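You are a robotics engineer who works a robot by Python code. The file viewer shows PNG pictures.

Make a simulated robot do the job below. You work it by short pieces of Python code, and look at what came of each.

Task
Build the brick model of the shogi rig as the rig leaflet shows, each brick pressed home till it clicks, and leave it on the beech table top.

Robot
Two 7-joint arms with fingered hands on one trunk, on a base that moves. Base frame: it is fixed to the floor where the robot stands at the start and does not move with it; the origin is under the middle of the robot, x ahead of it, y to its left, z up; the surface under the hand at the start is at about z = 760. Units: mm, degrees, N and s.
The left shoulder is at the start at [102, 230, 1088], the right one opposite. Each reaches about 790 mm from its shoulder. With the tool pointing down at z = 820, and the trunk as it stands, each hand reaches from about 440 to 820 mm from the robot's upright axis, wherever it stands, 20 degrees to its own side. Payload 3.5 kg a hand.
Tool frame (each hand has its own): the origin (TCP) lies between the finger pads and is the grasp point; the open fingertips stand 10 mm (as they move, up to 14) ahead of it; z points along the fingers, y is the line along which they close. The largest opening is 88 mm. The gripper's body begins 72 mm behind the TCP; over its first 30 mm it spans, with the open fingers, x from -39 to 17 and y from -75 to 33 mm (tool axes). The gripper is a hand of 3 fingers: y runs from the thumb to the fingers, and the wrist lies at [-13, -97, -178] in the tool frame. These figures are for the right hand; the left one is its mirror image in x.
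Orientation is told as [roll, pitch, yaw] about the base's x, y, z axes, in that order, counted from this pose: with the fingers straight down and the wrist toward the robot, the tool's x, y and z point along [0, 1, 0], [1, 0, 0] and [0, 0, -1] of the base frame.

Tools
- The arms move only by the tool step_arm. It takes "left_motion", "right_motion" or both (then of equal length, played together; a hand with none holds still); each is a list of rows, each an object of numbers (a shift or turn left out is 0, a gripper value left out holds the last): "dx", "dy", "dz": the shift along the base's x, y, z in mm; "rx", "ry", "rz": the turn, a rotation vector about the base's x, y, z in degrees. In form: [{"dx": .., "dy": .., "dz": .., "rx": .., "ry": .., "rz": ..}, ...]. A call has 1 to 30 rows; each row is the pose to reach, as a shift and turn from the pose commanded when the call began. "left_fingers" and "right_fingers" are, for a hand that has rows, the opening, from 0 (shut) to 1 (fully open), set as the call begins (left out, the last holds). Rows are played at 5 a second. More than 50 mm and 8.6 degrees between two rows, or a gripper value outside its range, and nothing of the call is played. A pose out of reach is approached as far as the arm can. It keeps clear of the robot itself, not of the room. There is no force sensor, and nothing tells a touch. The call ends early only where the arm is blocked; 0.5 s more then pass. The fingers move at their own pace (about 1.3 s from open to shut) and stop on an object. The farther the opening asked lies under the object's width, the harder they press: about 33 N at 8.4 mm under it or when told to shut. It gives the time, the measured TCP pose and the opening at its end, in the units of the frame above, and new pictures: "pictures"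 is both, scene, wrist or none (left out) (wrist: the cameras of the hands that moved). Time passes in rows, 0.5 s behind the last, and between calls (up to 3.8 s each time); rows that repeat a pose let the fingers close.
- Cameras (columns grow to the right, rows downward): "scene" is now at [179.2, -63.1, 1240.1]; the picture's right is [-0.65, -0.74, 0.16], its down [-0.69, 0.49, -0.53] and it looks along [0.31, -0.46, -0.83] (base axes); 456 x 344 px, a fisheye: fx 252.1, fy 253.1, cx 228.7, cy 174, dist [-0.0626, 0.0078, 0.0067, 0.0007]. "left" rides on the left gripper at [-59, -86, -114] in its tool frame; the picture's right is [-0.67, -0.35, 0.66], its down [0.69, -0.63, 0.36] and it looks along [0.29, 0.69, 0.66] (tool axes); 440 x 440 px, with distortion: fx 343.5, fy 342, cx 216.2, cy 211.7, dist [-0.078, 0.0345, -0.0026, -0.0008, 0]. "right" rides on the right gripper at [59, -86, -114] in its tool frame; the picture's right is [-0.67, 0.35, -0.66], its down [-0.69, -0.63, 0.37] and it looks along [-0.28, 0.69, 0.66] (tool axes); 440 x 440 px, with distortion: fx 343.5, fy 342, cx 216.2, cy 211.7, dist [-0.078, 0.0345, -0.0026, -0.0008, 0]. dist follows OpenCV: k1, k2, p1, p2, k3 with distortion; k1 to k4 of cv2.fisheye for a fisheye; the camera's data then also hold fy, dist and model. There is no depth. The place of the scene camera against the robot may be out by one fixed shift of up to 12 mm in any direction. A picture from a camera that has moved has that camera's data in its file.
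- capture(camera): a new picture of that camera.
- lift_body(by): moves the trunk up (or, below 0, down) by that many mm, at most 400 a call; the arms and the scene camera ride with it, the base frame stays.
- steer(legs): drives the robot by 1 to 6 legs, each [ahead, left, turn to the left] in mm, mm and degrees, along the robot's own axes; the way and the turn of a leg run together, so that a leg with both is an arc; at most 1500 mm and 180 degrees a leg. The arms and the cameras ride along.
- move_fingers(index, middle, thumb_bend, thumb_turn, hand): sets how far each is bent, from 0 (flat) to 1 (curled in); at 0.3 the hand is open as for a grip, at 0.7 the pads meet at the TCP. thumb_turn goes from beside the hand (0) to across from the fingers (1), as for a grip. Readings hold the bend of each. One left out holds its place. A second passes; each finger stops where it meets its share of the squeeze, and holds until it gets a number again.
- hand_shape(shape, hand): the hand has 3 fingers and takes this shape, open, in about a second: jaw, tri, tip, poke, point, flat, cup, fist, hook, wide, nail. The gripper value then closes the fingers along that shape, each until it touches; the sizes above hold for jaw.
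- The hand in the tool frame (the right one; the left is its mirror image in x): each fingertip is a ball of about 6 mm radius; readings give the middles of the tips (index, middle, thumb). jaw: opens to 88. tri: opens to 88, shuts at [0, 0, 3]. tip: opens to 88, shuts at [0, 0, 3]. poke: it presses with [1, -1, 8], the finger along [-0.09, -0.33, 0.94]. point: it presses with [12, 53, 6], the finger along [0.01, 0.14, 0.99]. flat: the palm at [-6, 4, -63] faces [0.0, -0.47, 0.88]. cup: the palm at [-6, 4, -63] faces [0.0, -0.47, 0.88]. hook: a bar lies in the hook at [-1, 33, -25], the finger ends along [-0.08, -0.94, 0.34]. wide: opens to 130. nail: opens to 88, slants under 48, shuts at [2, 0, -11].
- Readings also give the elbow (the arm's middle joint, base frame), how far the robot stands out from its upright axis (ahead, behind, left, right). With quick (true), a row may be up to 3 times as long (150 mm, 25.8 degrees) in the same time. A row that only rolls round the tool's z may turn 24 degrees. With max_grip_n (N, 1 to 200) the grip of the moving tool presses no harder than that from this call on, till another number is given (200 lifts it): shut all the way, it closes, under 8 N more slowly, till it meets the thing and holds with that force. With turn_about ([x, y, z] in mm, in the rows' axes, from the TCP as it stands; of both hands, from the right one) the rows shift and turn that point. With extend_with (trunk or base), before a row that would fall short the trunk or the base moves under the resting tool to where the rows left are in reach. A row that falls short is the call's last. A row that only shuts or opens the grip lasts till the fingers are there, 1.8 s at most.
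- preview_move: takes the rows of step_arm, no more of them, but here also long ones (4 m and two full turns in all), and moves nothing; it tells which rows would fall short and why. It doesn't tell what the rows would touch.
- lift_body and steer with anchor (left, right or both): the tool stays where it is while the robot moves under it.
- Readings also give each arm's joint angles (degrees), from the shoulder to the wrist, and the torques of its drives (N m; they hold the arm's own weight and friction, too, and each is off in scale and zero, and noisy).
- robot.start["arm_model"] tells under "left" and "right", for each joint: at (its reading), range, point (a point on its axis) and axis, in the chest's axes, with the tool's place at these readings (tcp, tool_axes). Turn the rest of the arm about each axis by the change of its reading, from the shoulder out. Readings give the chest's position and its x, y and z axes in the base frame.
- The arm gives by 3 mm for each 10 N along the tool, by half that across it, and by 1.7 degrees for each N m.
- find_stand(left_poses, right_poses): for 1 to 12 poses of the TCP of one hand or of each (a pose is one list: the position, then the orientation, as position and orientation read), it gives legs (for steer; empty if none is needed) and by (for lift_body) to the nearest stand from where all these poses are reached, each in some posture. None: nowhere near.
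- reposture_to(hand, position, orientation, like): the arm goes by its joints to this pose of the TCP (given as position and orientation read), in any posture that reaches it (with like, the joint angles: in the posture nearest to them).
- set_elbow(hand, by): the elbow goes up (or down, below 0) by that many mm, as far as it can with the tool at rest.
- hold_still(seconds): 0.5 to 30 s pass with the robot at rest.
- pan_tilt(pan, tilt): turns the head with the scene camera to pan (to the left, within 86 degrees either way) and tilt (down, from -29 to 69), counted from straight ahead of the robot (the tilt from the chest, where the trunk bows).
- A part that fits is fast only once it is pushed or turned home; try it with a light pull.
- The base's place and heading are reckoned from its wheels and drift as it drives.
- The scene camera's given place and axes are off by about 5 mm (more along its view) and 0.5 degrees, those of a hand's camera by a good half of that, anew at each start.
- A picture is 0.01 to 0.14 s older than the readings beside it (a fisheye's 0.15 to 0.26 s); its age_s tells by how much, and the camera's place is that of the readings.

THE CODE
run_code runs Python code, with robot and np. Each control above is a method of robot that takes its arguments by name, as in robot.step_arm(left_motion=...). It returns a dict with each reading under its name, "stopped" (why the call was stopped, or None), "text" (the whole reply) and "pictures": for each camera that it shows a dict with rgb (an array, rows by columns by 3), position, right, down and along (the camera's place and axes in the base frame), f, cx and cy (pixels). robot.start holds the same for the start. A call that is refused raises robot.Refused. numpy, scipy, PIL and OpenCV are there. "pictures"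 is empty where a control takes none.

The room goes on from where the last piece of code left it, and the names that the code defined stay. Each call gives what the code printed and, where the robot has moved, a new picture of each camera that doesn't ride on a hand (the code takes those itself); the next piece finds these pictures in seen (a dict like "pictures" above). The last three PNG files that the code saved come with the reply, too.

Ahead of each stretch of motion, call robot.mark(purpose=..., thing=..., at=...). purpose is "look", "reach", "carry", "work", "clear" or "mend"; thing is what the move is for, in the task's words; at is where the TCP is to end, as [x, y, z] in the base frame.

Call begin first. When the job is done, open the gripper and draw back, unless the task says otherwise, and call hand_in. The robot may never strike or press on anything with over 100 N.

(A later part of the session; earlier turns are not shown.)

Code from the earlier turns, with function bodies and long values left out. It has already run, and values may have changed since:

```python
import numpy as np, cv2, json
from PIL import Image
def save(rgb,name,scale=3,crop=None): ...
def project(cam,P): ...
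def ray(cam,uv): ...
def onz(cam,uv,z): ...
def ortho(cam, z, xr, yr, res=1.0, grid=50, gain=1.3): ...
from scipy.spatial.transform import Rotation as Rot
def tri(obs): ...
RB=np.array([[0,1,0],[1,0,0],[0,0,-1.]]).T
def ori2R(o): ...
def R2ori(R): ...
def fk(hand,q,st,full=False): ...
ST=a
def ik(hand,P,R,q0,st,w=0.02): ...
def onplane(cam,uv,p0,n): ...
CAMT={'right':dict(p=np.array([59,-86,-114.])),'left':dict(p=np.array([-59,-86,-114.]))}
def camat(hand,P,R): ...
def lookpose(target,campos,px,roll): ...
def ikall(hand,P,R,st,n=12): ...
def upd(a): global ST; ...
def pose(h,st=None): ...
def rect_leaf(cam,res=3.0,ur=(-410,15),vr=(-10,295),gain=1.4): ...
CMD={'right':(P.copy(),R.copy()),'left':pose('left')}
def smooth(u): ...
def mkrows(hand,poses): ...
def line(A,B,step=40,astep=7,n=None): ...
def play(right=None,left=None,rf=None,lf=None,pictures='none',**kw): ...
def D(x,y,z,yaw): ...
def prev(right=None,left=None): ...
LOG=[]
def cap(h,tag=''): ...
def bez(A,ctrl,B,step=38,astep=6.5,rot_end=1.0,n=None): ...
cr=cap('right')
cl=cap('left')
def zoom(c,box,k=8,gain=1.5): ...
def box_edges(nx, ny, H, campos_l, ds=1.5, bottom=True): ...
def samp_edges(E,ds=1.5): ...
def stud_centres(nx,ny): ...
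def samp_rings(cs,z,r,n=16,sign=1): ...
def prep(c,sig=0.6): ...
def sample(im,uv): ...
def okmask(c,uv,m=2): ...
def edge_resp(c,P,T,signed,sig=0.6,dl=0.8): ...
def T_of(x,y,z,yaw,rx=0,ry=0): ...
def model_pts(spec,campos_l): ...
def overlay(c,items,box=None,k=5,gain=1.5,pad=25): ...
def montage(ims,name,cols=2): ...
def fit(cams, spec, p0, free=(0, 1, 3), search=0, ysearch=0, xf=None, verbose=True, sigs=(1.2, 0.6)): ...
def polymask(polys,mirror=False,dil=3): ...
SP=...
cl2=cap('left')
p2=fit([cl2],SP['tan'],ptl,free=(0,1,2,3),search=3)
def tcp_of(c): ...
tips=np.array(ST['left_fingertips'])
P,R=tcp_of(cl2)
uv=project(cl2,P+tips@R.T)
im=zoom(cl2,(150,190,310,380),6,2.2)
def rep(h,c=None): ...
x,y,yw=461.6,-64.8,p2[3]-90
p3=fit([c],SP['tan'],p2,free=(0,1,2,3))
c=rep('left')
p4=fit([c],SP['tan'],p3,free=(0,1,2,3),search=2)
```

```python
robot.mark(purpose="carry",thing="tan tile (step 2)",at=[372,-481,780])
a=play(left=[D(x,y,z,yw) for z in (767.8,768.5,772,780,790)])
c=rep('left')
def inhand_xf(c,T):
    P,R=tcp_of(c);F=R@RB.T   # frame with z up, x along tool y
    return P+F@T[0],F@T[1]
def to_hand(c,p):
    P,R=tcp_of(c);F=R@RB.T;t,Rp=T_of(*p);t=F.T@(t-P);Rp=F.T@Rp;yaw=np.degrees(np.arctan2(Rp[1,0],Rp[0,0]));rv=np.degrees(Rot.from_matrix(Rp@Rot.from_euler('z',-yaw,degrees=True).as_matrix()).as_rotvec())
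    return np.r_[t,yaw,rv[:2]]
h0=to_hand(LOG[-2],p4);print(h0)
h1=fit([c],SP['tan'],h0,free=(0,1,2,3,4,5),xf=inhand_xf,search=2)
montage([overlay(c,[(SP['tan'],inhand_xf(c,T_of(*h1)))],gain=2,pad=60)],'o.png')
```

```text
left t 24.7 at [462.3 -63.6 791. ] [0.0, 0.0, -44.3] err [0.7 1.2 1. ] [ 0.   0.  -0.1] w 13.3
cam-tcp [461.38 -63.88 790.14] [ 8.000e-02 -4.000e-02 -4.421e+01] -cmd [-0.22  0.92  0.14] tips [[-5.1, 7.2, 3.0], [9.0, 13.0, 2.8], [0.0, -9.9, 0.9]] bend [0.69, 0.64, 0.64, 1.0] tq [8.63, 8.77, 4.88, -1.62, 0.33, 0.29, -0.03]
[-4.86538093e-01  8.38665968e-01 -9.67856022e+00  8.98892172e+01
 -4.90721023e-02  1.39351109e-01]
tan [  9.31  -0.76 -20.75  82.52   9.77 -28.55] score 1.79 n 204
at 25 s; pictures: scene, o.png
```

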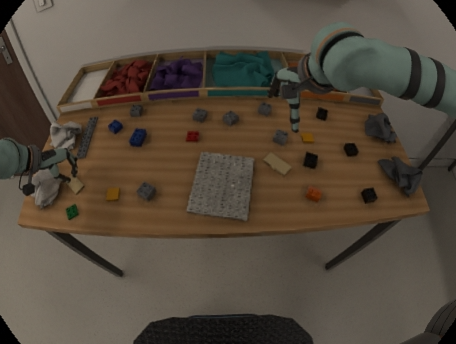

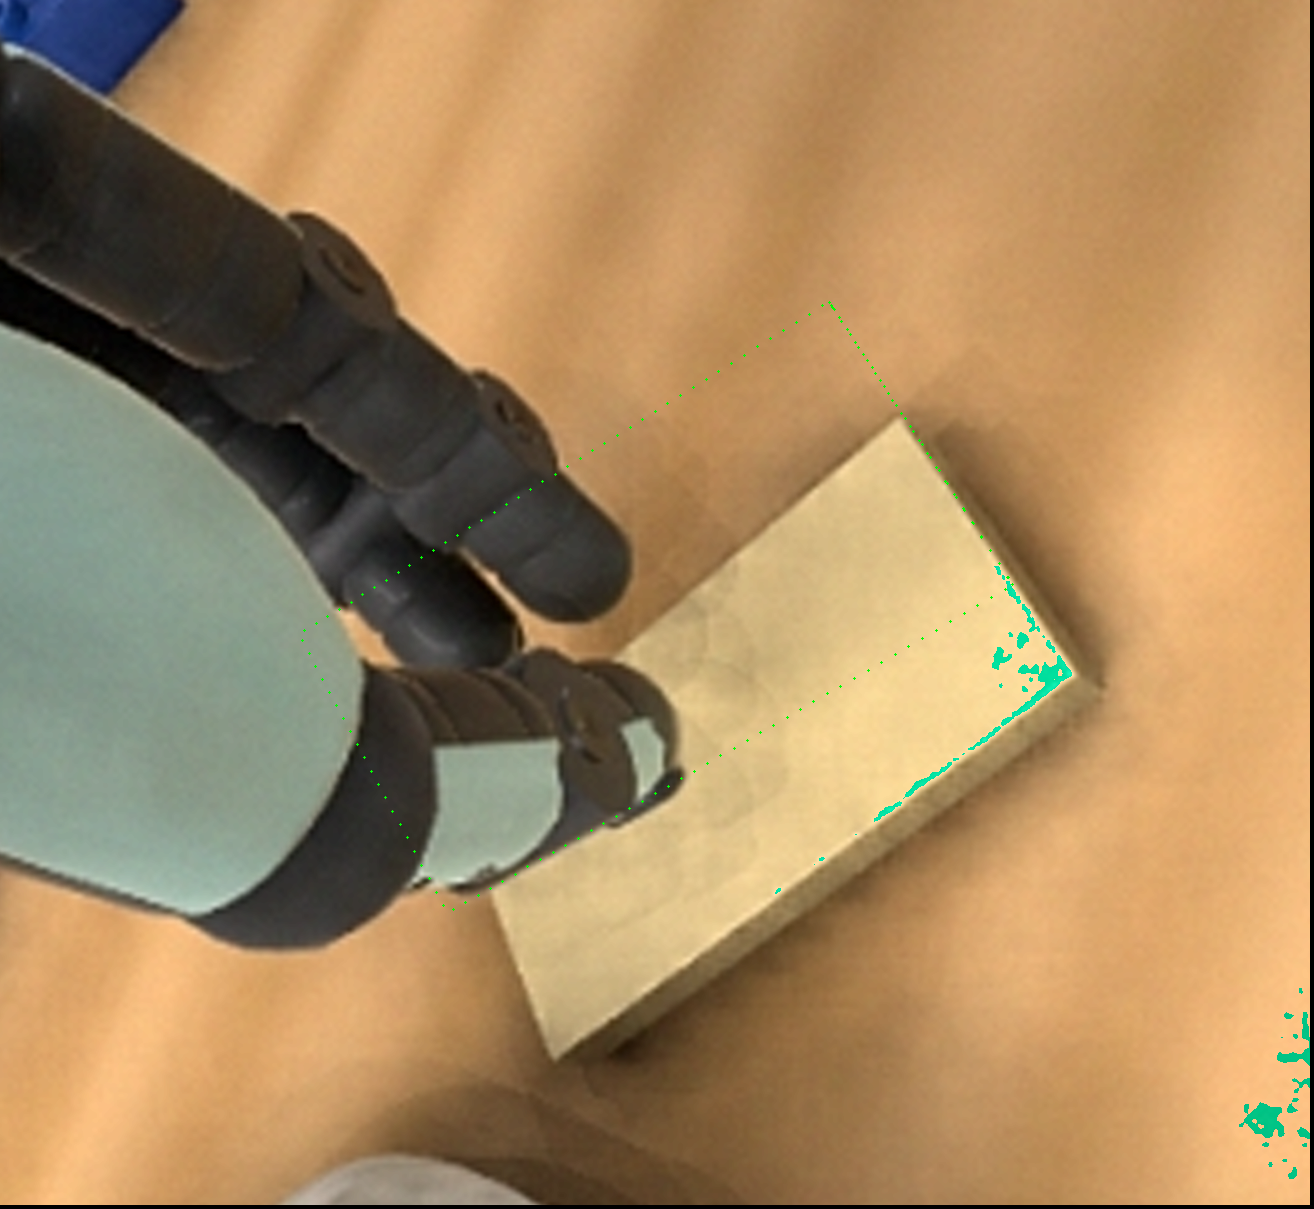

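```python
def zoom(c,box,k=8,gain=1.5):
    x0,y0,x1,y1=box
    M=np.array([[1/k,0,x0],[0,1/k,y0]],float)
    im=cv2.warpAffine(np.asarray(c['rgb']),M,(int((x1-x0)*k),int((y1-y0)*k)),flags=cv2.INTER_CUBIC|cv2.WARP_INVERSE_MAP)
    return (255*np.clip(im.astype(float)*gain/255,0,1)**0.8).astype(np.uint8)
p5=fit([c],SP['tan'],[460.5,-64.5,758.8,45.6],free=(0,1,3),search=3)
TILT={'left':Rot.from_rotvec(np.radians([-2.0,-2.5,0])).as_matrix(),'right':Rot.from_rotvec(np.radians([-2.0,0,0])).as_matrix()}
def G(h,x,y,z,yaw): return (np.array([x,y,z],float),ori2R([0,0,yaw])@TILT[h])
x,y,yw=p5[0]+0.4,p5[1]-0.2,p5[3]-90
robot.mark(purpose="mend",thing="tan tile (step 2)",at=[x,y,767.5])
a=play(left=[G('left',x,y,z,yw) for z in (788,784,779,774,770,768,767.2)],lf=0.47)
c=rep('left');fit([c],SP['tan'],p5,free=(0,1,2,3))
a=play(left=[G('left',x,y,767.2,yw)]*5,lf=0.0,max_grip_n=14)
c=rep('left');p4=fit([c],SP['tan'],p5,free=(0,1,2,3),search=2)
montage([overlay(c,[(SP['tan'],T_of(*p4))],gain=1.6)],'o.png')
```

```text
tan [457.94 -59.62 758.8   43.33   0.     0.  ] score 3.01 n 204
left t 26.7 at [458.1 -57.2 771.1] [-2.5, -2.1, -46.6] err [-0.2  2.6  3.9] [-0.1 -0.1  0. ] w 40.6
cam-tcp [457.1  -59.14 769.1 ] [ -2.37  -2.05 -46.54] -cmd [-1.25  0.69  1.9 ] tips [[-4.5, 25.9, 2.9], [9.8, 26.2, 2.6], [0.7, -27.0, 1.5]] bend [0.51, 0.51, 0.53, 1.0] tq [6.39, 7.7, 2.43, -1.34, 0.11, -0.21, 0.03]
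tan [457.21 -60.1  758.42  43.03   0.     0.  ] score 2.61 n 204
left t 28.5 at [457.4 -57.1 773.3] [-2.4, -2.1, -46.7] err [-0.9  2.7  6.1] [-0.  -0.1 -0.1] w 23.0
cam-tcp [457.42 -57.55 770.72] [ -2.28  -2.08 -46.43] -cmd [-0.92  2.27  3.52] tips [[-3.7, 10.8, 1.6], [9.4, 13.1, 2.1], [-0.5, -23.5, 2.2]] bend [0.67, 0.65, 0.55, 1.0] tq [4.85, 5.91, 1.95, -0.8, 0.19, -0.02, -0.07]
tan [456.31 -57.32 756.35  46.9    0.     0.  ] score 1.58 n 204
at 29 s; pictures: scene, o.png
```

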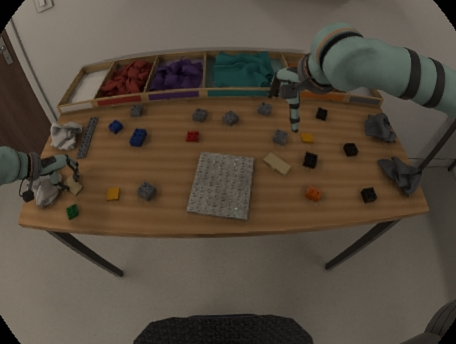

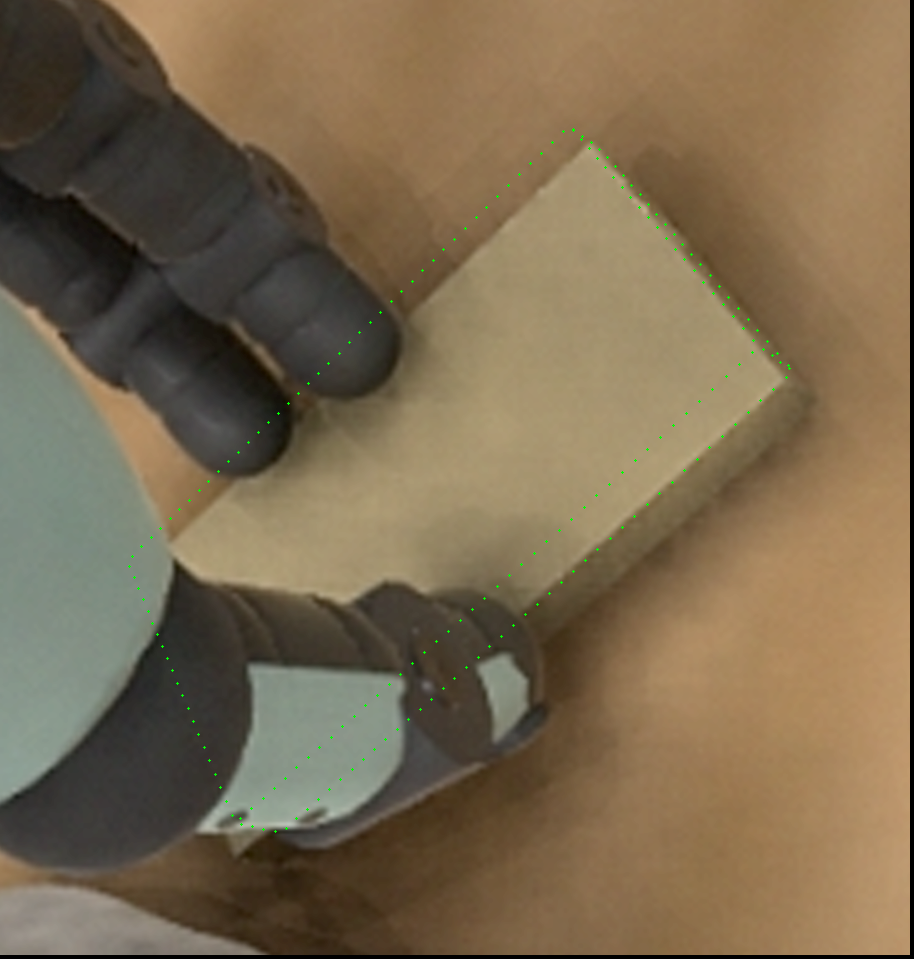

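```python
def tipmask(c,tips,h):
    # rough mask of the hand from the fingertip readings
    m=np.zeros((440,440),np.uint8);P,R=tcp_of(c);uv=project(c,P+np.array(tips)@R.T)
    mir=(lambda p:(432.4-p[0],p[1])) if h=='right' else (lambda p:p)
    def I(p): return tuple(int(round(v)) for v in p)
    for k,b in((0,(110,160)),(1,(110,200))):
        mid=(uv[k]*0.45+np.array(mir(b))*0.55)+[0,-8]
        cv2.line(m,I(uv[k]),I(mid),1,34);cv2.line(m,I(mid),I(mir(b)),1,44)
    t=uv[2];sg=-1 if h=='right' else 1
    loc=lambda dx,dy:(t[0]+sg*dx,t[1]+dy)
    cv2.circle(m,I(t),18,1,-1)
    poly=[loc(0,-18),loc(-22,-20),loc(-58,-24),loc(-68,-56),loc(-100,-95),mir((90,205)),mir((0,150)),mir((0,400)),mir((65,310)),loc(-100,34),loc(-75,38),loc(-60,34),loc(-30,42),loc(18,14)]
    cv2.fillPoly(m,[np.array([I(p) for p in poly],np.int32)],1)
    return m
def cap(h,tag=''):
    c=robot.capture(camera=h)['pictures'][h]; c=dict(c); c['hand']=h;c['tag']=tag
    if h!='scene':
        c['tcp']=pose(h);c['w']=ST[h+'_grip_width'];c['cmd']=CMD[h];c['tips']=np.array(ST[h+'_fingertips']);c['mask']=tipmask(c,c['tips'],h)
    LOG.append(c);return c
def drawtips(c,im,box,k):
    P,R=tcp_of(c);uv=project(c,P+c['tips']@R.T)
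    for (u,v),t in zip(uv,c['tips']):
        d=np.linalg.norm(t-CAMT[c['hand']]['p2']);cv2.circle(im,(int((u-box[0])*k),int((v-box[1])*k)),int(k*6*343/d),(255,255,0),1)
    cs,_=cv2.findContours(c['mask'],cv2.RETR_LIST,cv2.CHAIN_APPROX_NONE)
    cv2.polylines(im,[((q-np.array(box[:2]))*k).astype(np.int32) for q in cs],True,(255,0,0),1)
    return im
c=cap('left')
p6=fit([c],SP['tan'],[456,-57,758.5,43],free=(0,1,3),search=4)
p7=fit([c],SP['tan'],p6,free=(0,1,2,3,4,5))
print(to_hand(c,p7))
box=(130,180,340,380)
montage([drawtips(c,overlay(c,[(SP['tan'],T_of(*p7))],box=box,k=6,gain=1.8),box,6)],'o.png')
```

```text
tan [452.66 -54.45 758.5   46.03   0.     0.  ] score 2.87 n 114
tan [ 4.5342e+02 -5.4760e+01  7.5749e+02  4.6610e+01  2.0000e-01 -1.2600e+00] score 2.94 n 112
[ -5.25623718  -0.461096   -13.07500505  93.01383372   3.33015795
   1.35722471]
at 29 s; pictures: o.png
```

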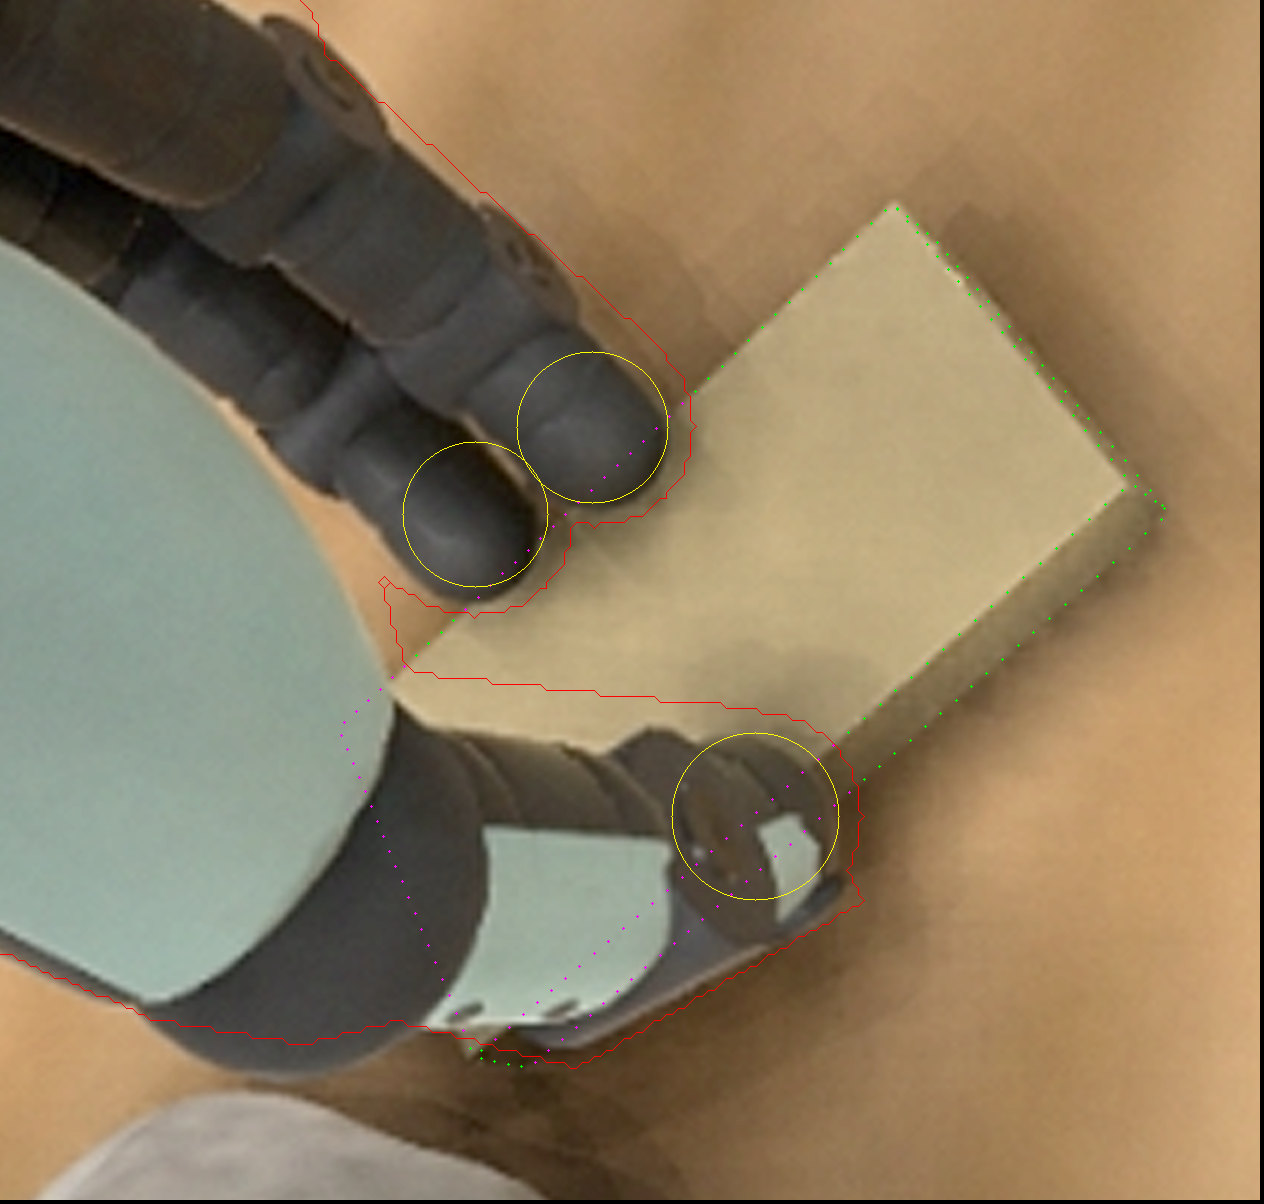

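```python
TILT['left']=Rot.from_rotvec(np.radians([3.2,-2.0,0])).as_matrix()
a=play(left=[(CMD['left'][0]+[0,0,dz],CMD['left'][1]) for dz in (5,9)])
x,y,yw=p6[0]+0.6,p6[1]-0.2,p6[3]-90
a=play(left=[G('left',x,y,z,yw) for z in (777,777,776)],lf=0.47)
c=rep('left');p5=fit([c],SP['tan'],p6,free=(0,1,3),search=3)
x,y,yw=p5[0]+0.6,p5[1]-0.2,p5[3]-90
a=play(left=[G('left',x,y,z,yw) for z in (772,768.5,766.3)])
c=rep('left');p5=fit([c],SP['tan'],p5,free=(0,1,2,3))
def tipz(c):
    P,R=tcp_of(c);return (P+c['tips']@R.T)[:,2].round(2)
print(tipz(c),to_hand(c,p5).round(2))
montage([drawtips(c,overlay(c,[(SP['tan'],T_of(*p5))],box=box,k=5,gain=1.8),box,5)],'o.png')
```

```text
left t 29.4 at [457.6 -57.5 776.5] [-2.6, -2.1, -46.7] err [-0.7  2.3  0.3] [-0.1  0.  -0.1] w 20.7
left t 30.4 at [452.6 -53.1 776.6] [-2.4, 3.0, -43.9] err [-0.7  1.6  0.6] [-0.4  0.1  0.2] w 39.5
cam-tcp [452.12 -54.69 776.2 ] [ -2.24   3.09 -43.78] -cmd [-1.13 -0.04  0.2 ] tips [[-4.4, 25.6, 4.3], [10.6, 27.0, 4.1], [0.1, -26.8, 1.9]] bend [0.51, 0.51, 0.53, 1.0] tq [8.17, 8.86, 4.8, -1.31, 0.21, 0.3, 0.05]
tan [454.75 -59.71 758.5   48.94   0.     0.  ] score 3.29 n 130
left t 31.5 at [454.7 -57.8 772.3] [-2.0, 2.8, -41.1] err [-0.7  2.1  6. ] [-0.3 -0.3  0. ] w 39.9
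cam-tcp [455.47 -60.07 769.28] [ -1.85   2.79 -40.94] -cmd [ 0.12 -0.17  2.98] tips [[-5.2, 24.6, 3.3], [10.5, 25.6, 3.2], [0.1, -26.8, 1.9]] bend [0.52, 0.53, 0.51, 1.0] tq [5.21, 7.92, 2.32, -1.74, 0.14, -0.25, -0.05]
tan [455.29 -59.3  758.21  48.93   0.     0.  ] score 3.20 n 115
[764.95 764.5  768.68] [ -0.11   0.82 -11.06  89.87   1.85  -2.79]
at 31 s; pictures: scene, o.png
```

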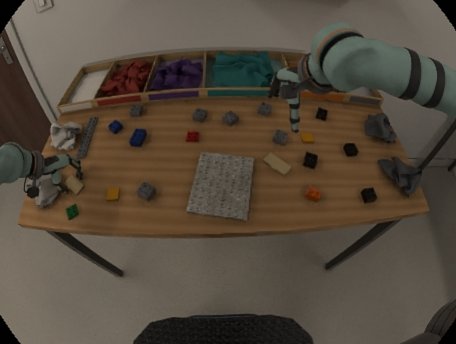

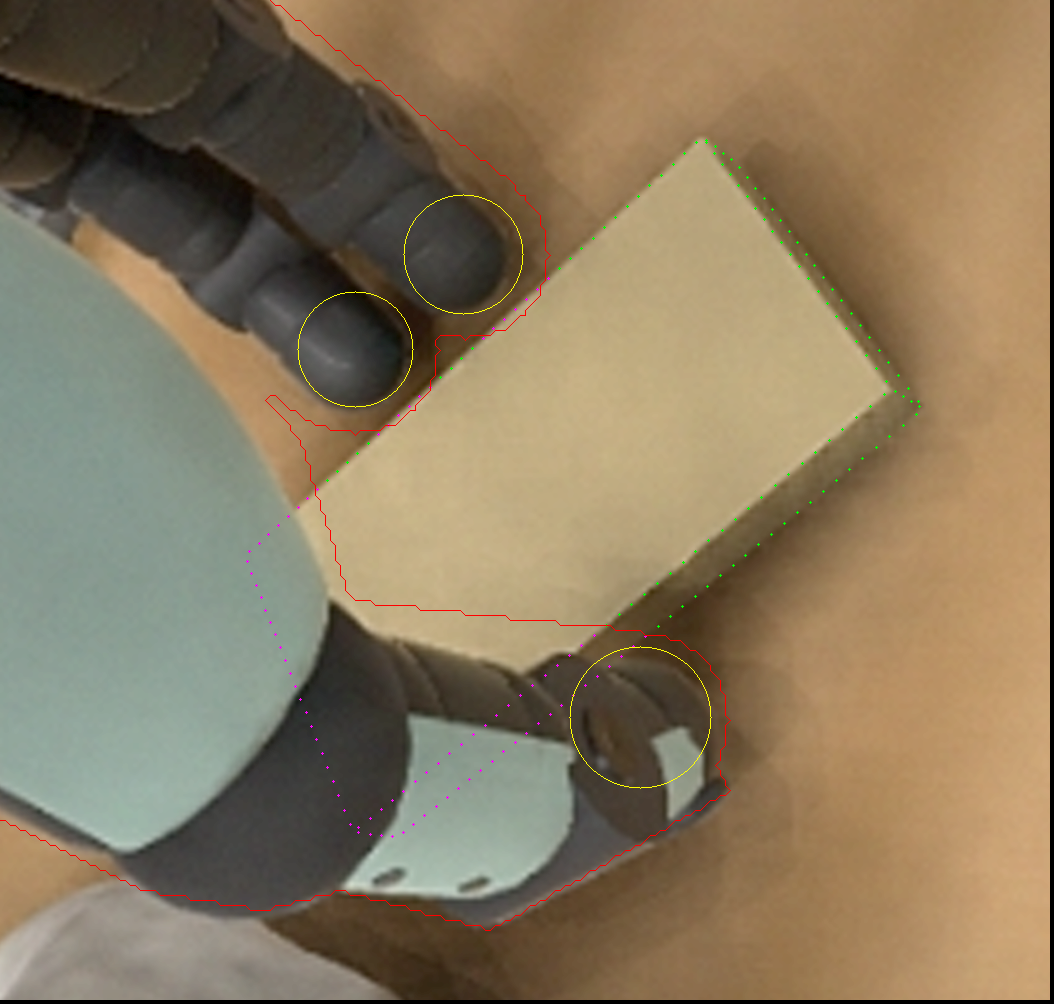

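```python
TILT['left']=Rot.from_rotvec(np.radians([0.7,-0.5,0])).as_matrix()
x,y,yw=p5[0]+0.2,p5[1]-0.2,p5[3]-90
a=play(left=[G('left',x,y,z,yw) for z in (768,767.4)])
c=rep('left');print(tipz(c))
a=play(left=[G('left',x,y,767.4,yw)]*6,lf=0.0,max_grip_n=5)
c=rep('left');p5=fit([c],SP['tan'],p5,free=(0,1,3),search=3)
print(tipz(c),to_hand(c,p5).round(2))
montage([drawtips(c,overlay(c,[(SP['tan'],T_of(*p5))],box=box,k=5,gain=1.8),box,5)],'o.png')
```

```text
left t 32.1 at [454.3 -57.1 769.5] [-0.3, 0.6, -40.9] err [-1.2  2.4  2.1] [ 0.1 -0.2  0.2] w 41.2
cam-tcp [453.94 -58.4  768.27] [ -0.31   0.54 -40.72] -cmd [-1.54  1.1   0.87] tips [[-5.0, 26.2, 2.8], [9.6, 25.7, 3.4], [0.1, -26.8, 1.9]] bend [0.51, 0.51, 0.51, 1.0] tq [6.91, 8.27, 3.81, -0.97, 0.21, 0.2, -0.02]
[765.25 764.57 766.62]
left t 34.0 at [454.3 -57.5 769.5] [-0.4, 0.7, -40.9] err [-1.2  2.   2.1] [ 0.1 -0.1  0.2] w 27.7
cam-tcp [455.07 -58.94 769.15] [ -0.4    0.83 -40.77] -cmd [-0.41  0.56  1.75] tips [[-5.0, 19.2, 1.8], [9.0, 19.8, 3.4], [-0.8, -20.0, 2.3]] bend [0.58, 0.58, 0.57, 1.0] tq [6.94, 8.4, 3.39, -1.43, 0.14, -0.05, -0.01]
tan [455.18 -58.24 758.21  50.04   0.     0.  ] score 2.94 n 108
[767.11 765.4  767.15] [ -0.22   0.68 -10.94  90.81   0.4   -0.83]
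at 34 s; pictures: scene, o.png
```

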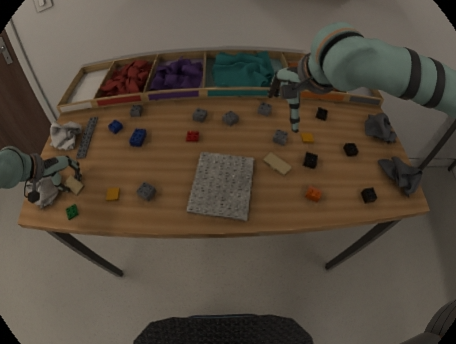

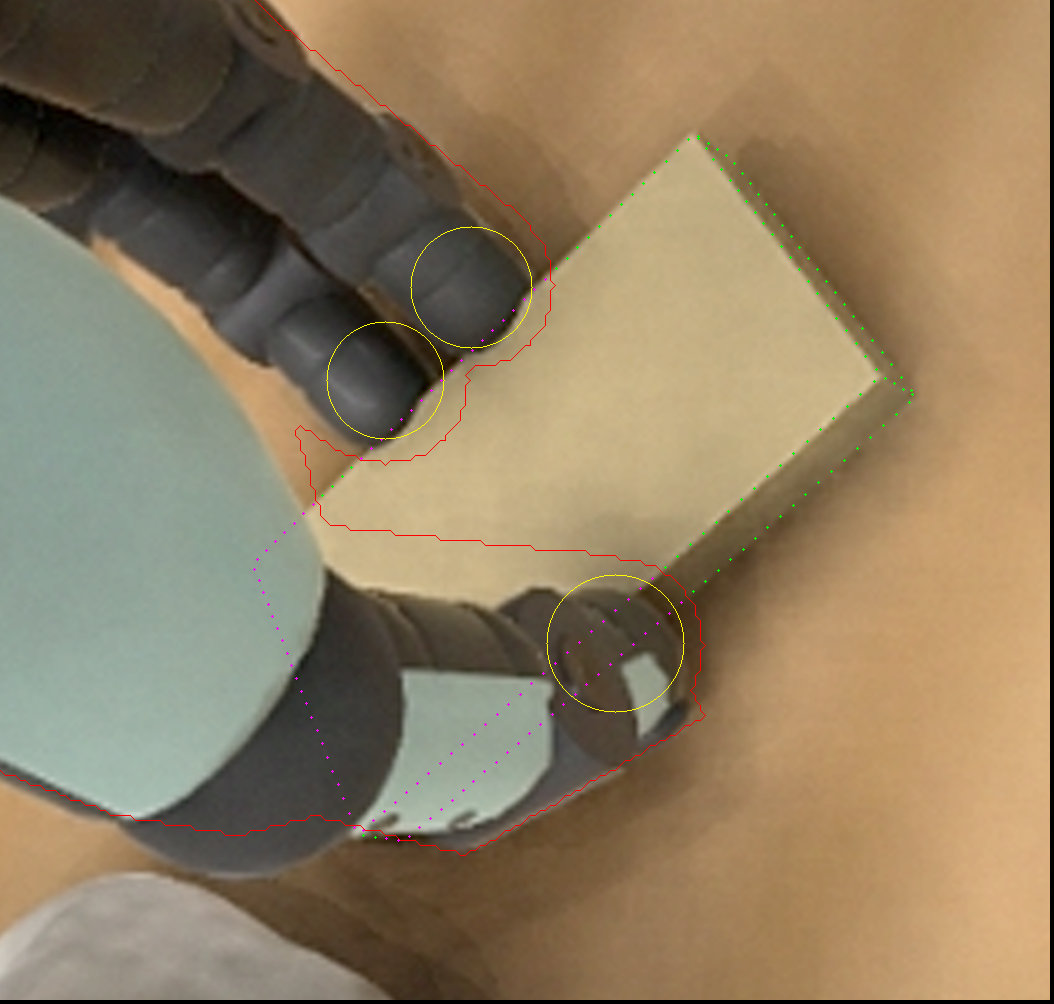

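```python
h0=to_hand(c,p5)
robot.mark(purpose="carry",thing="tan tile (step 2)",at=[372,-481,780])
a=play(left=[G('left',x,y,z,yw) for z in (771,778,786)])
c=rep('left')
h1=fit([c],SP['tan'],h0,free=(0,1,2,3,4,5),xf=inhand_xf,search=2)
montage([drawtips(c,overlay(c,[(SP['tan'],inhand_xf(c,T_of(*h1)))],box=box,k=5,gain=1.8),box,5)],'o.png')
```

```text
left t 35.1 at [453.9 -57.2 786.4] [-0.4, 0.7, -40.9] err [-1.6  2.3  0.4] [ 0.1 -0.1  0.2] w 14.6
cam-tcp [455.13 -57.63 784.92] [ -0.4    0.78 -40.84] -cmd [-0.36  1.87 -1.08] tips [[-4.4, 13.2, 3.7], [8.6, 14.4, 4.2], [0.1, -13.8, 1.8]] bend [0.63, 0.62, 0.63, 1.0] tq [7.9, 8.47, 4.83, -1.79, 0.29, 0.31, -0.01]
tan [  8.17   1.93 -39.04  91.05   1.89 -11.14] score 2.82 n 171
at 35 s; pictures: scene, o.png
```

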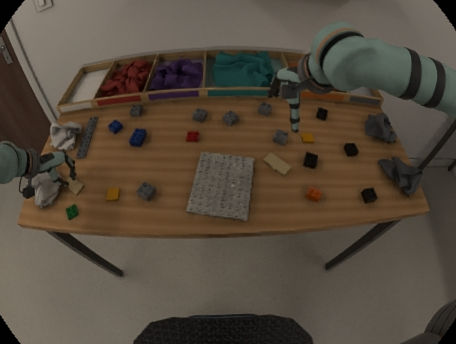

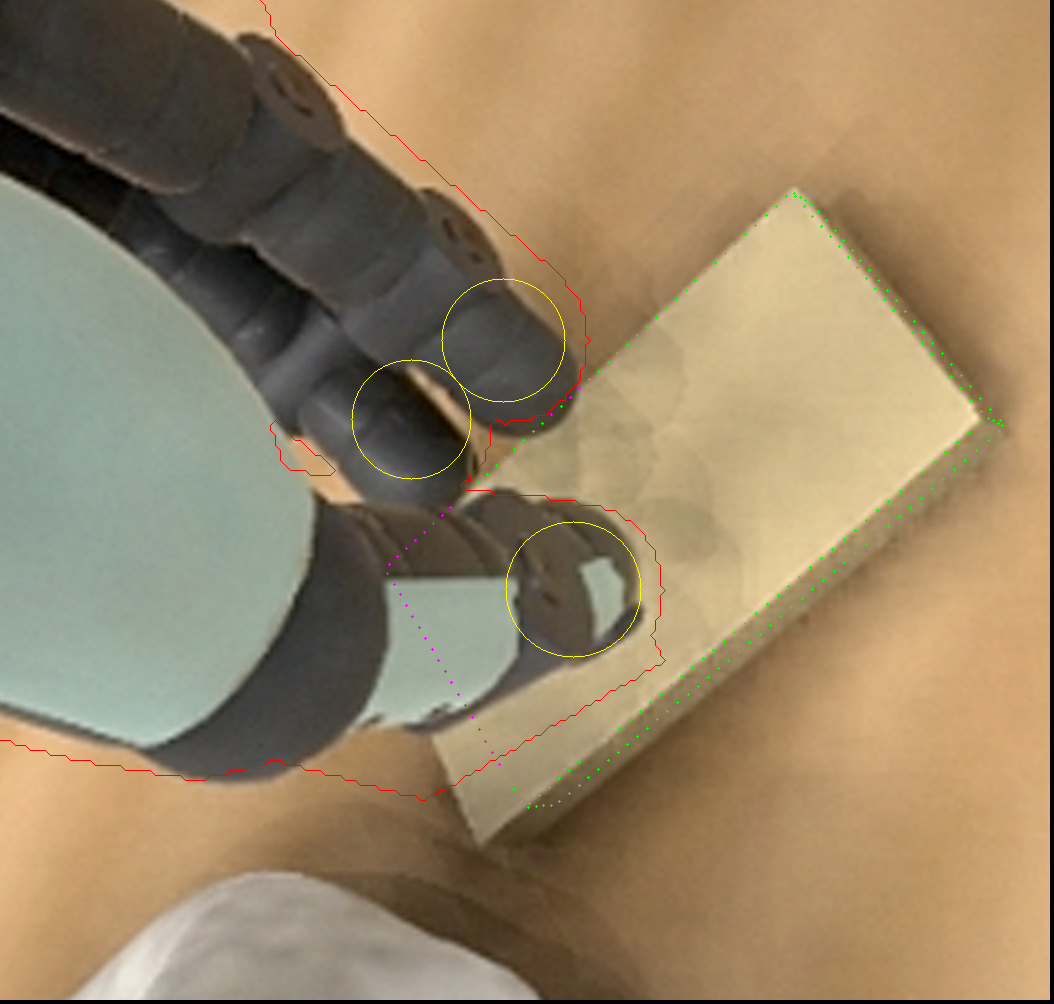

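```python
p5=fit([c],SP['tan'],p5,free=(0,1,3),search=5,ysearch=4)
robot.mark(purpose="mend",thing="tan tile (step 2)",at=[p5[0],p5[1],764])
a=upd(robot.hand_shape(shape='nail',hand='left'));print(a['left_fingertips'],a['left_bend'],a['left_grip_width'])
x,y,yw=p5[0]+0.3,p5[1]-0.8,p5[3]-90
a=play(left=[D(x,y,z,yw) for z in (784,781,778,777)],lf=42/88)
c=rep('left');p5=fit([c],SP['tan'],p5,free=(0,1,3),search=3)
print(tipz(c),to_hand(c,p5).round(2))
montage([drawtips(c,overlay(c,[(SP['tan'],T_of(*p5))],box=(100,150,360,400),k=5,gain=1.8),(100,150,360,400),5)],'o.png')
```

```text
tan [453.89 -57.64 758.21  49.96   0.     0.  ] score 3.15 n 172
[[-0.9, 46.0, 2.8], [8.2, -3.7, -38.7], [0.2, -47.2, 1.7]] [0.33, 0.92, 0.34, 0.97] 79.2
left t 37.9 at [453.8 -56.2 778.9] [-0.1, -0.1, -40.0] err [-0.4  2.2  1.9] [-0.1 -0.   0. ] w 42.8
cam-tcp [454.65 -57.71 778.35] [  0.08  -0.05 -39.85] -cmd [0.45 0.73 1.35] tips [[-0.7, 28.4, -11.3], [7.9, -2.7, -39.8], [-1.3, -27.6, -10.6]] bend [0.58, 0.93, 0.38, 1.0] tq [8.41, 9.29, 4.68, -1.44, 0.21, 0.31, 0.02]
tan [455.31 -58.57 758.21  49.64   0.     0.  ] score 2.72 n 143
[789.68 818.16 788.93] [ 1.040e+00 -2.600e-01 -2.014e+01  8.949e+01 -8.000e-02  5.000e-02]
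at 38 s; pictures: scene, o.png
```

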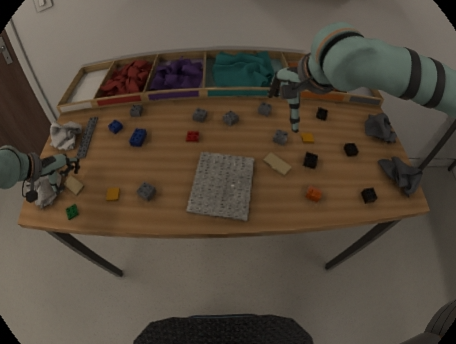

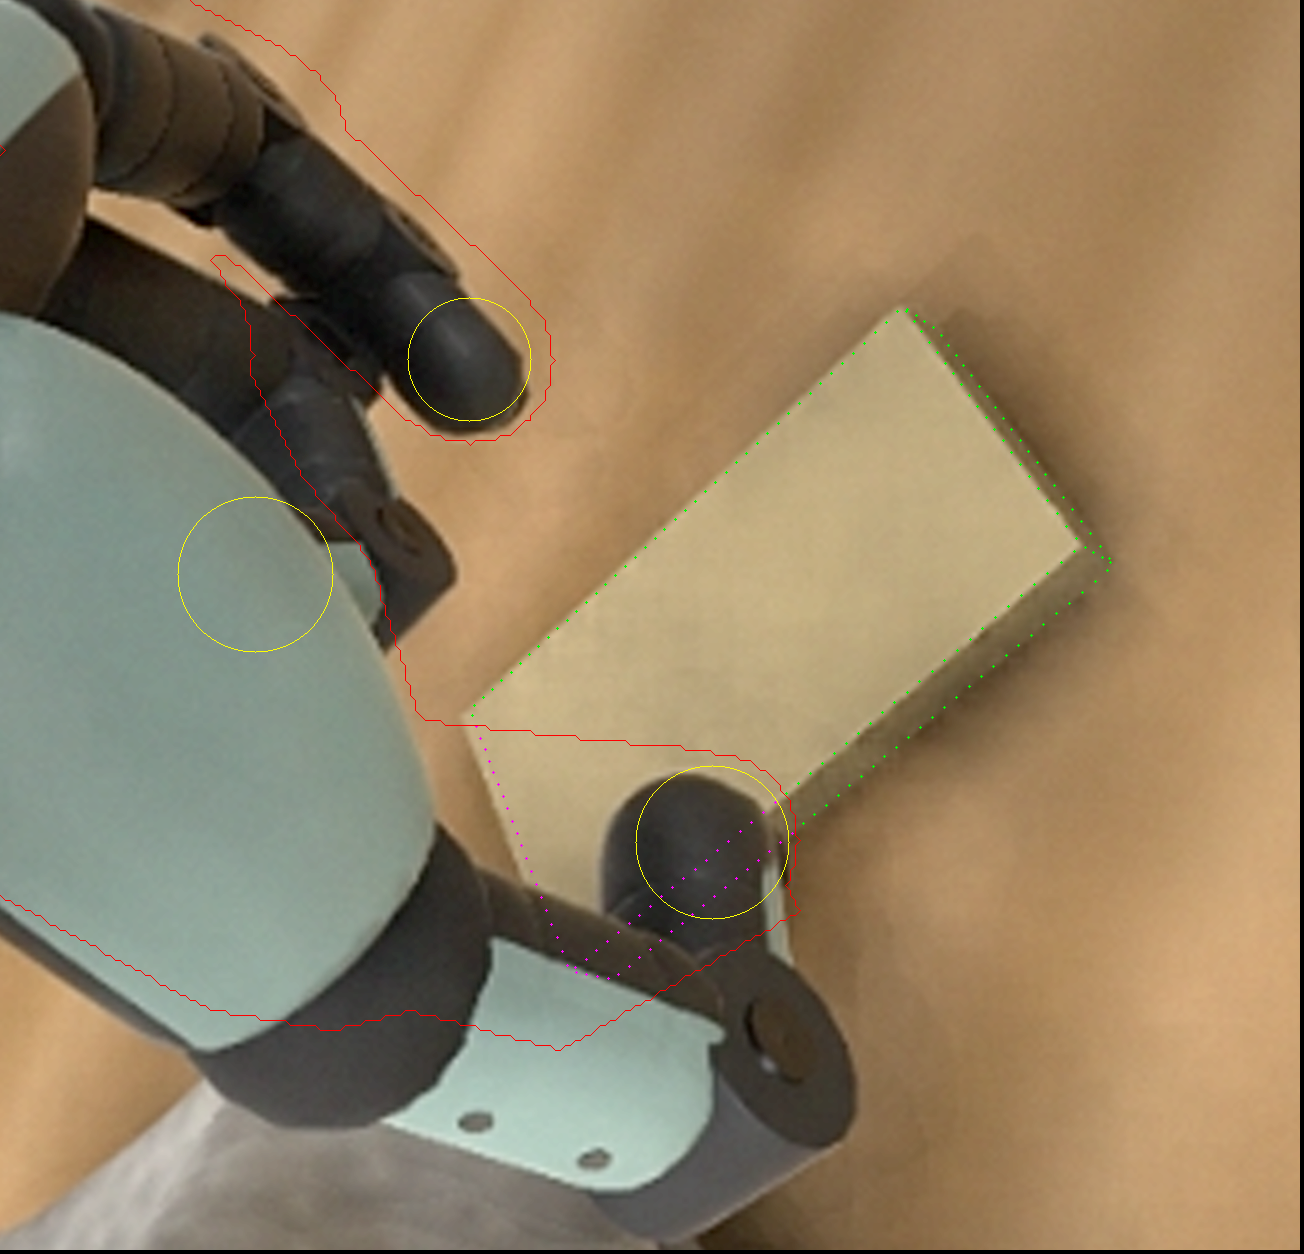

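```python
x,y,yw=p5[0]-0.1,p5[1]-0.6,p5[3]-90
a=play(left=[D(x,y,z,yw) for z in (770,763,758,755.5,754.5)])
c=rep('left');print(tipz(c))
a=play(left=[D(x,y,754.5,yw)]*5,lf=0.0,max_grip_n=5)
c=rep('left');p5=fit([c],SP['tan'],p5,free=(0,1,3),search=3)
p6=fit([c],SP['tan'],p5,free=(0,1,2,3,4,5))
print(tipz(c),to_hand(c,p6).round(2))
box=(100,150,340,400)
montage([drawtips(c,overlay(c,[(SP['tan'],T_of(*p6))],box=box,k=5,gain=1.8),box,5)],'o.png')
```

```text
left t 39.4 at [453.8 -57.  756.7] [-0.2, -0.1, -40.5] err [-1.4  2.2  2.2] [-0.2  0.1 -0.1] w 42.7
cam-tcp [454.5  -58.2  754.04] [-2.000e-02 -4.000e-02 -4.038e+01] -cmd [-0.71  0.97 -0.46] tips [[0.0, 26.8, -11.2], [7.5, -3.4, -39.7], [-0.8, -26.9, -12.2]] bend [0.59, 0.93, 0.38, 1.0] tq [7.62, 8.8, 4.15, -0.91, 0.16, 0.22, 0.04]
[765.26 793.74 766.22]
left t 41.5 at [453.4 -56.9 757.1] [-0.2, 0.0, -40.5] err [-1.8  2.3  2.6] [-0.2  0.1 -0.1] w 25.5
cam-tcp [454.12 -58.13 754.36] [-1.000e-02  2.000e-02 -4.039e+01] -cmd [-1.09  1.05 -0.14] tips [[-1.7, 17.7, -10.2], [7.4, -3.0, -46.9], [-1.1, -21.1, -11.4]] bend [0.7, 0.99, 0.5, 1.0] tq [7.56, 7.72, 4.13, -1.29, 0.16, 0.31, 0.01]
tan [452.42 -57.67 758.21  49.25   0.     0.  ] score 2.55 n 118
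tan [ 4.5335e+02 -5.8090e+01  7.5715e+02  4.9340e+01 -6.5000e-01 -9.7000e-01] score 2.63 n 118
[764.56 801.26 765.77] [-0.61 -0.47  2.78 89.73  0.14 -1.18]
at 42 s; pictures: scene, o.png
```

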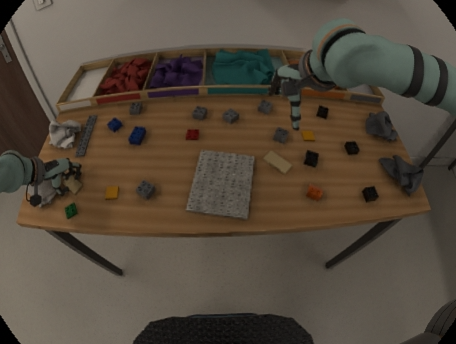

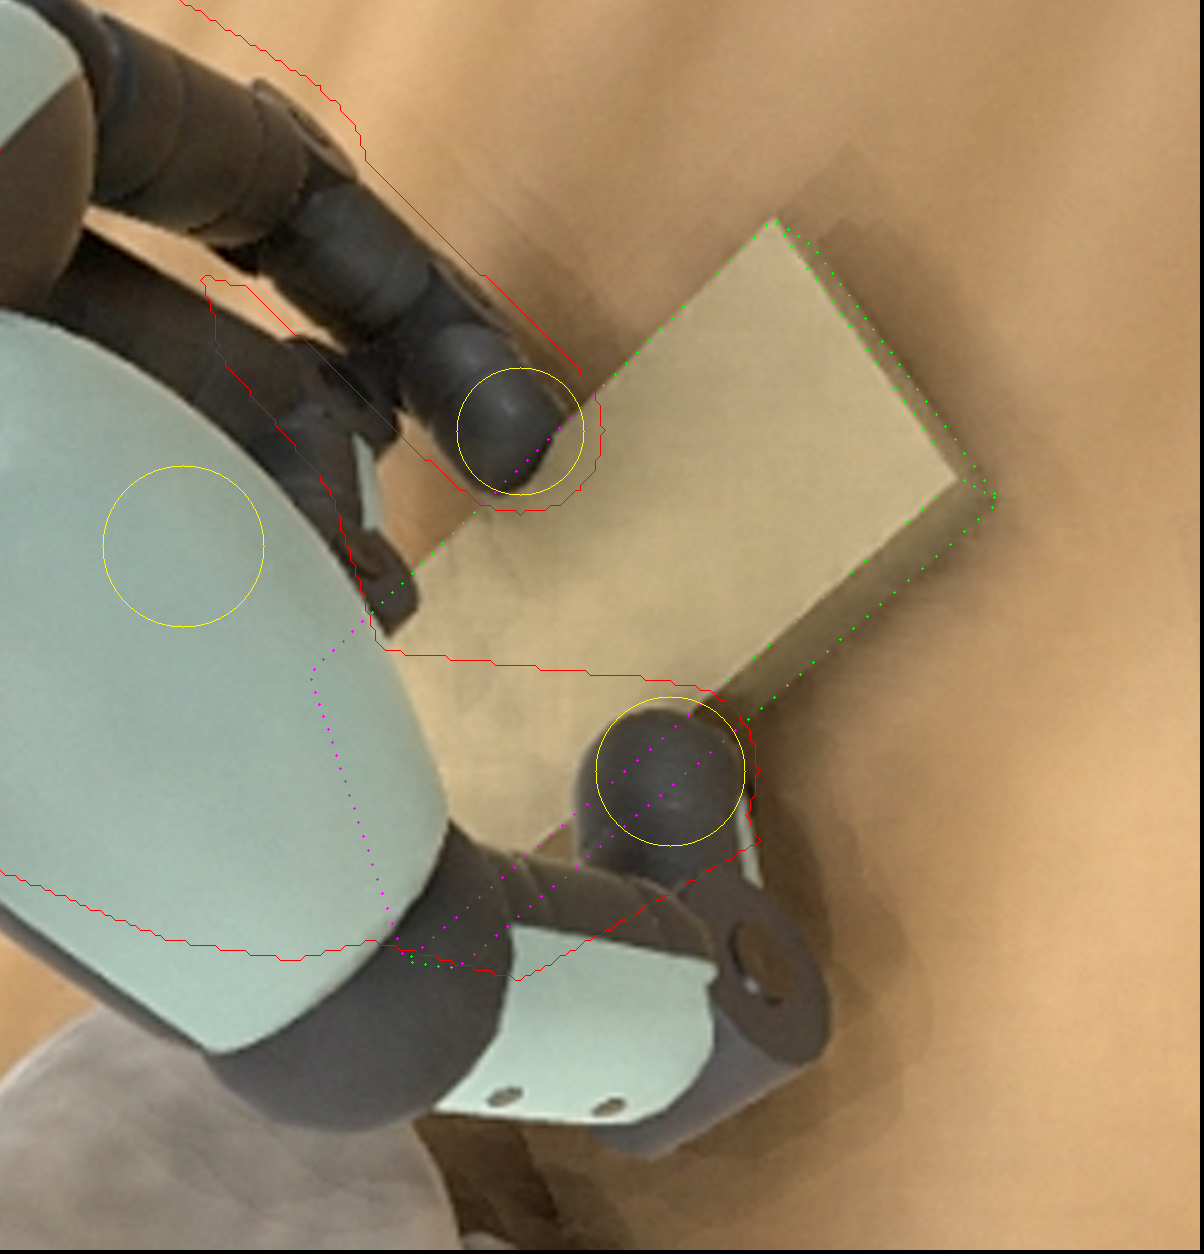

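```python
a=play(left=[D(x,y,z,yw) for z in (753,752.3)])
c=rep('left');p5=fit([c],SP['tan'],p5,free=(0,1,3));h0=to_hand(c,p5);print(tipz(c),h0.round(2))
robot.mark(purpose="carry",thing="tan tile (step 2)",at=[372,-481,765])
a=play(left=[D(x,y,z,yw) for z in (756,763,771)])
c=rep('left')
h1=fit([c],SP['tan'],h0,free=(0,1,2,3,4,5),xf=inhand_xf,search=2)
montage([drawtips(c,overlay(c,[(SP['tan'],inhand_xf(c,T_of(*h1)))],box=box,k=4,gain=1.8),box,4)],'o.png')
```

```text
left t 42.0 at [453.5 -57.  756.9] [-0.1, -0.1, -40.5] err [-1.7  2.2  4.6] [-0.1 -0.  -0.1] w 25.8
cam-tcp [454.14 -58.29 754.17] [ 3.000e-02 -9.000e-02 -4.038e+01] -cmd [-1.07  0.88  1.87] tips [[-1.7, 17.7, -10.2], [7.7, -3.2, -47.9], [-1.1, -21.1, -11.4]] bend [0.7, 1.0, 0.5, 1.0] tq [6.44, 6.84, 3.32, -1.12, 0.35, 0.08, 0.0]
tan [452.7  -58.07 758.21  49.39   0.     0.  ] score 2.59 n 117
[764.39 802.06 765.53] [-1.230e+00 -7.600e-01  4.050e+00  8.977e+01 -3.000e-02  9.000e-02]
left t 42.9 at [455.  -57.  772.1] [-0.1, -0.1, -40.5] err [-0.2  2.2  1.1] [-0.1 -0.  -0.1] w 25.4
cam-tcp [454.55 -59.08 770.49] [-2.000e-02 -1.000e-02 -4.033e+01] -cmd [-0.66  0.09 -0.51] tips [[-1.7, 17.7, -10.2], [7.7, -3.2, -47.9], [-1.1, -21.1, -11.4]] bend [0.7, 1.0, 0.5, 1.0] tq [8.51, 8.39, 4.94, -1.62, 0.26, 0.26, -0.01]
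tan [-0.92 -0.4   2.77 89.5   9.11 -4.11] score 3.45 n 112
at 43 s; pictures: scene, o.png
```

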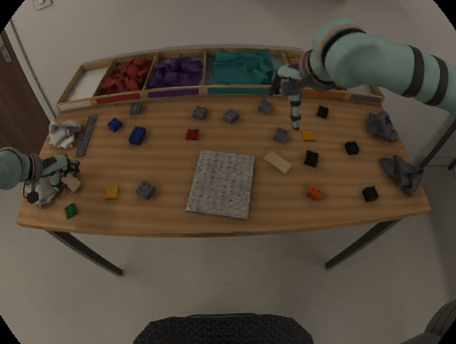

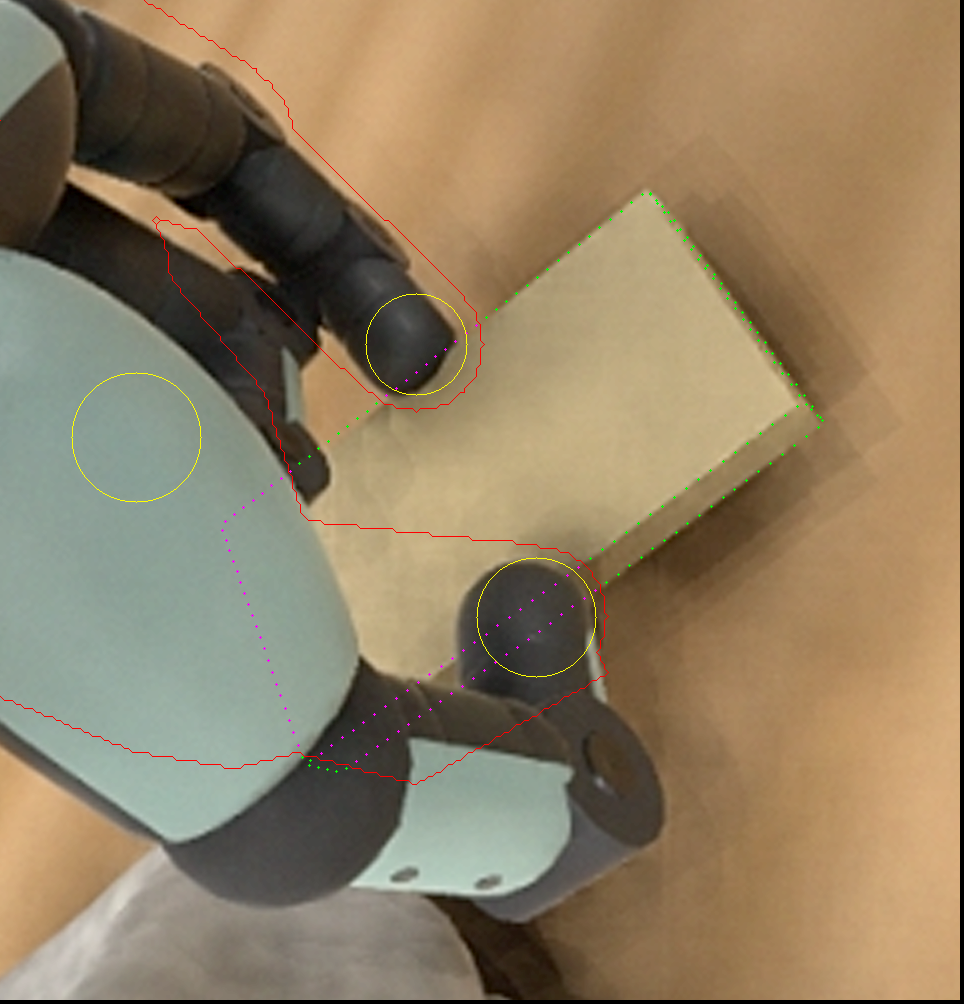

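```python
BP=np.array([388.1,-435.4,758.2,-19.54,0,0])
def cell(i,j,B=None):
    B=BP if B is None else B;t,R=T_of(*B);return t+R@np.array([(i-4.5)*16,(j-3.5)*16,0])
tA=cell(4.5,0.5);print(tA)
H0=h0.copy()
robot.mark(purpose="carry",thing="tan tile (step 2)",at=[tA[0],tA[1],764])
path=bez(CMD['left'],[[450,-80,830],[380,-440,830]],D(tA[0],tA[1],792,BP[3]-90),step=28,astep=5)
print(len(path))
a=play(left=path)
c=rep('left');save(c['rgb'],'l.png',2)
```

```text
[ 372.04568644 -480.63559457  758.2       ]
20
left t 48.0 at [ 370.6 -478.   794. ] [-0.2, -0.2, -109.3] err [-1.4  2.6  2. ] [-0.1  0.3  0.2] w 25.4
cam-tcp [ 369.96 -480.69  793.23] [-8.0000e-02 -1.4000e-01 -1.0915e+02] -cmd [-2.08 -0.06  1.23] tips [[-2.3, 18.8, -11.1], [7.7, -3.2, -47.9], [-1.1, -21.1, -11.4]] bend [0.7, 1.0, 0.5, 1.0] tq [14.19, 4.1, 5.46, -0.11, 0.4, 0.27, 0.01]
at 48 s; pictures: scene, l.png
```

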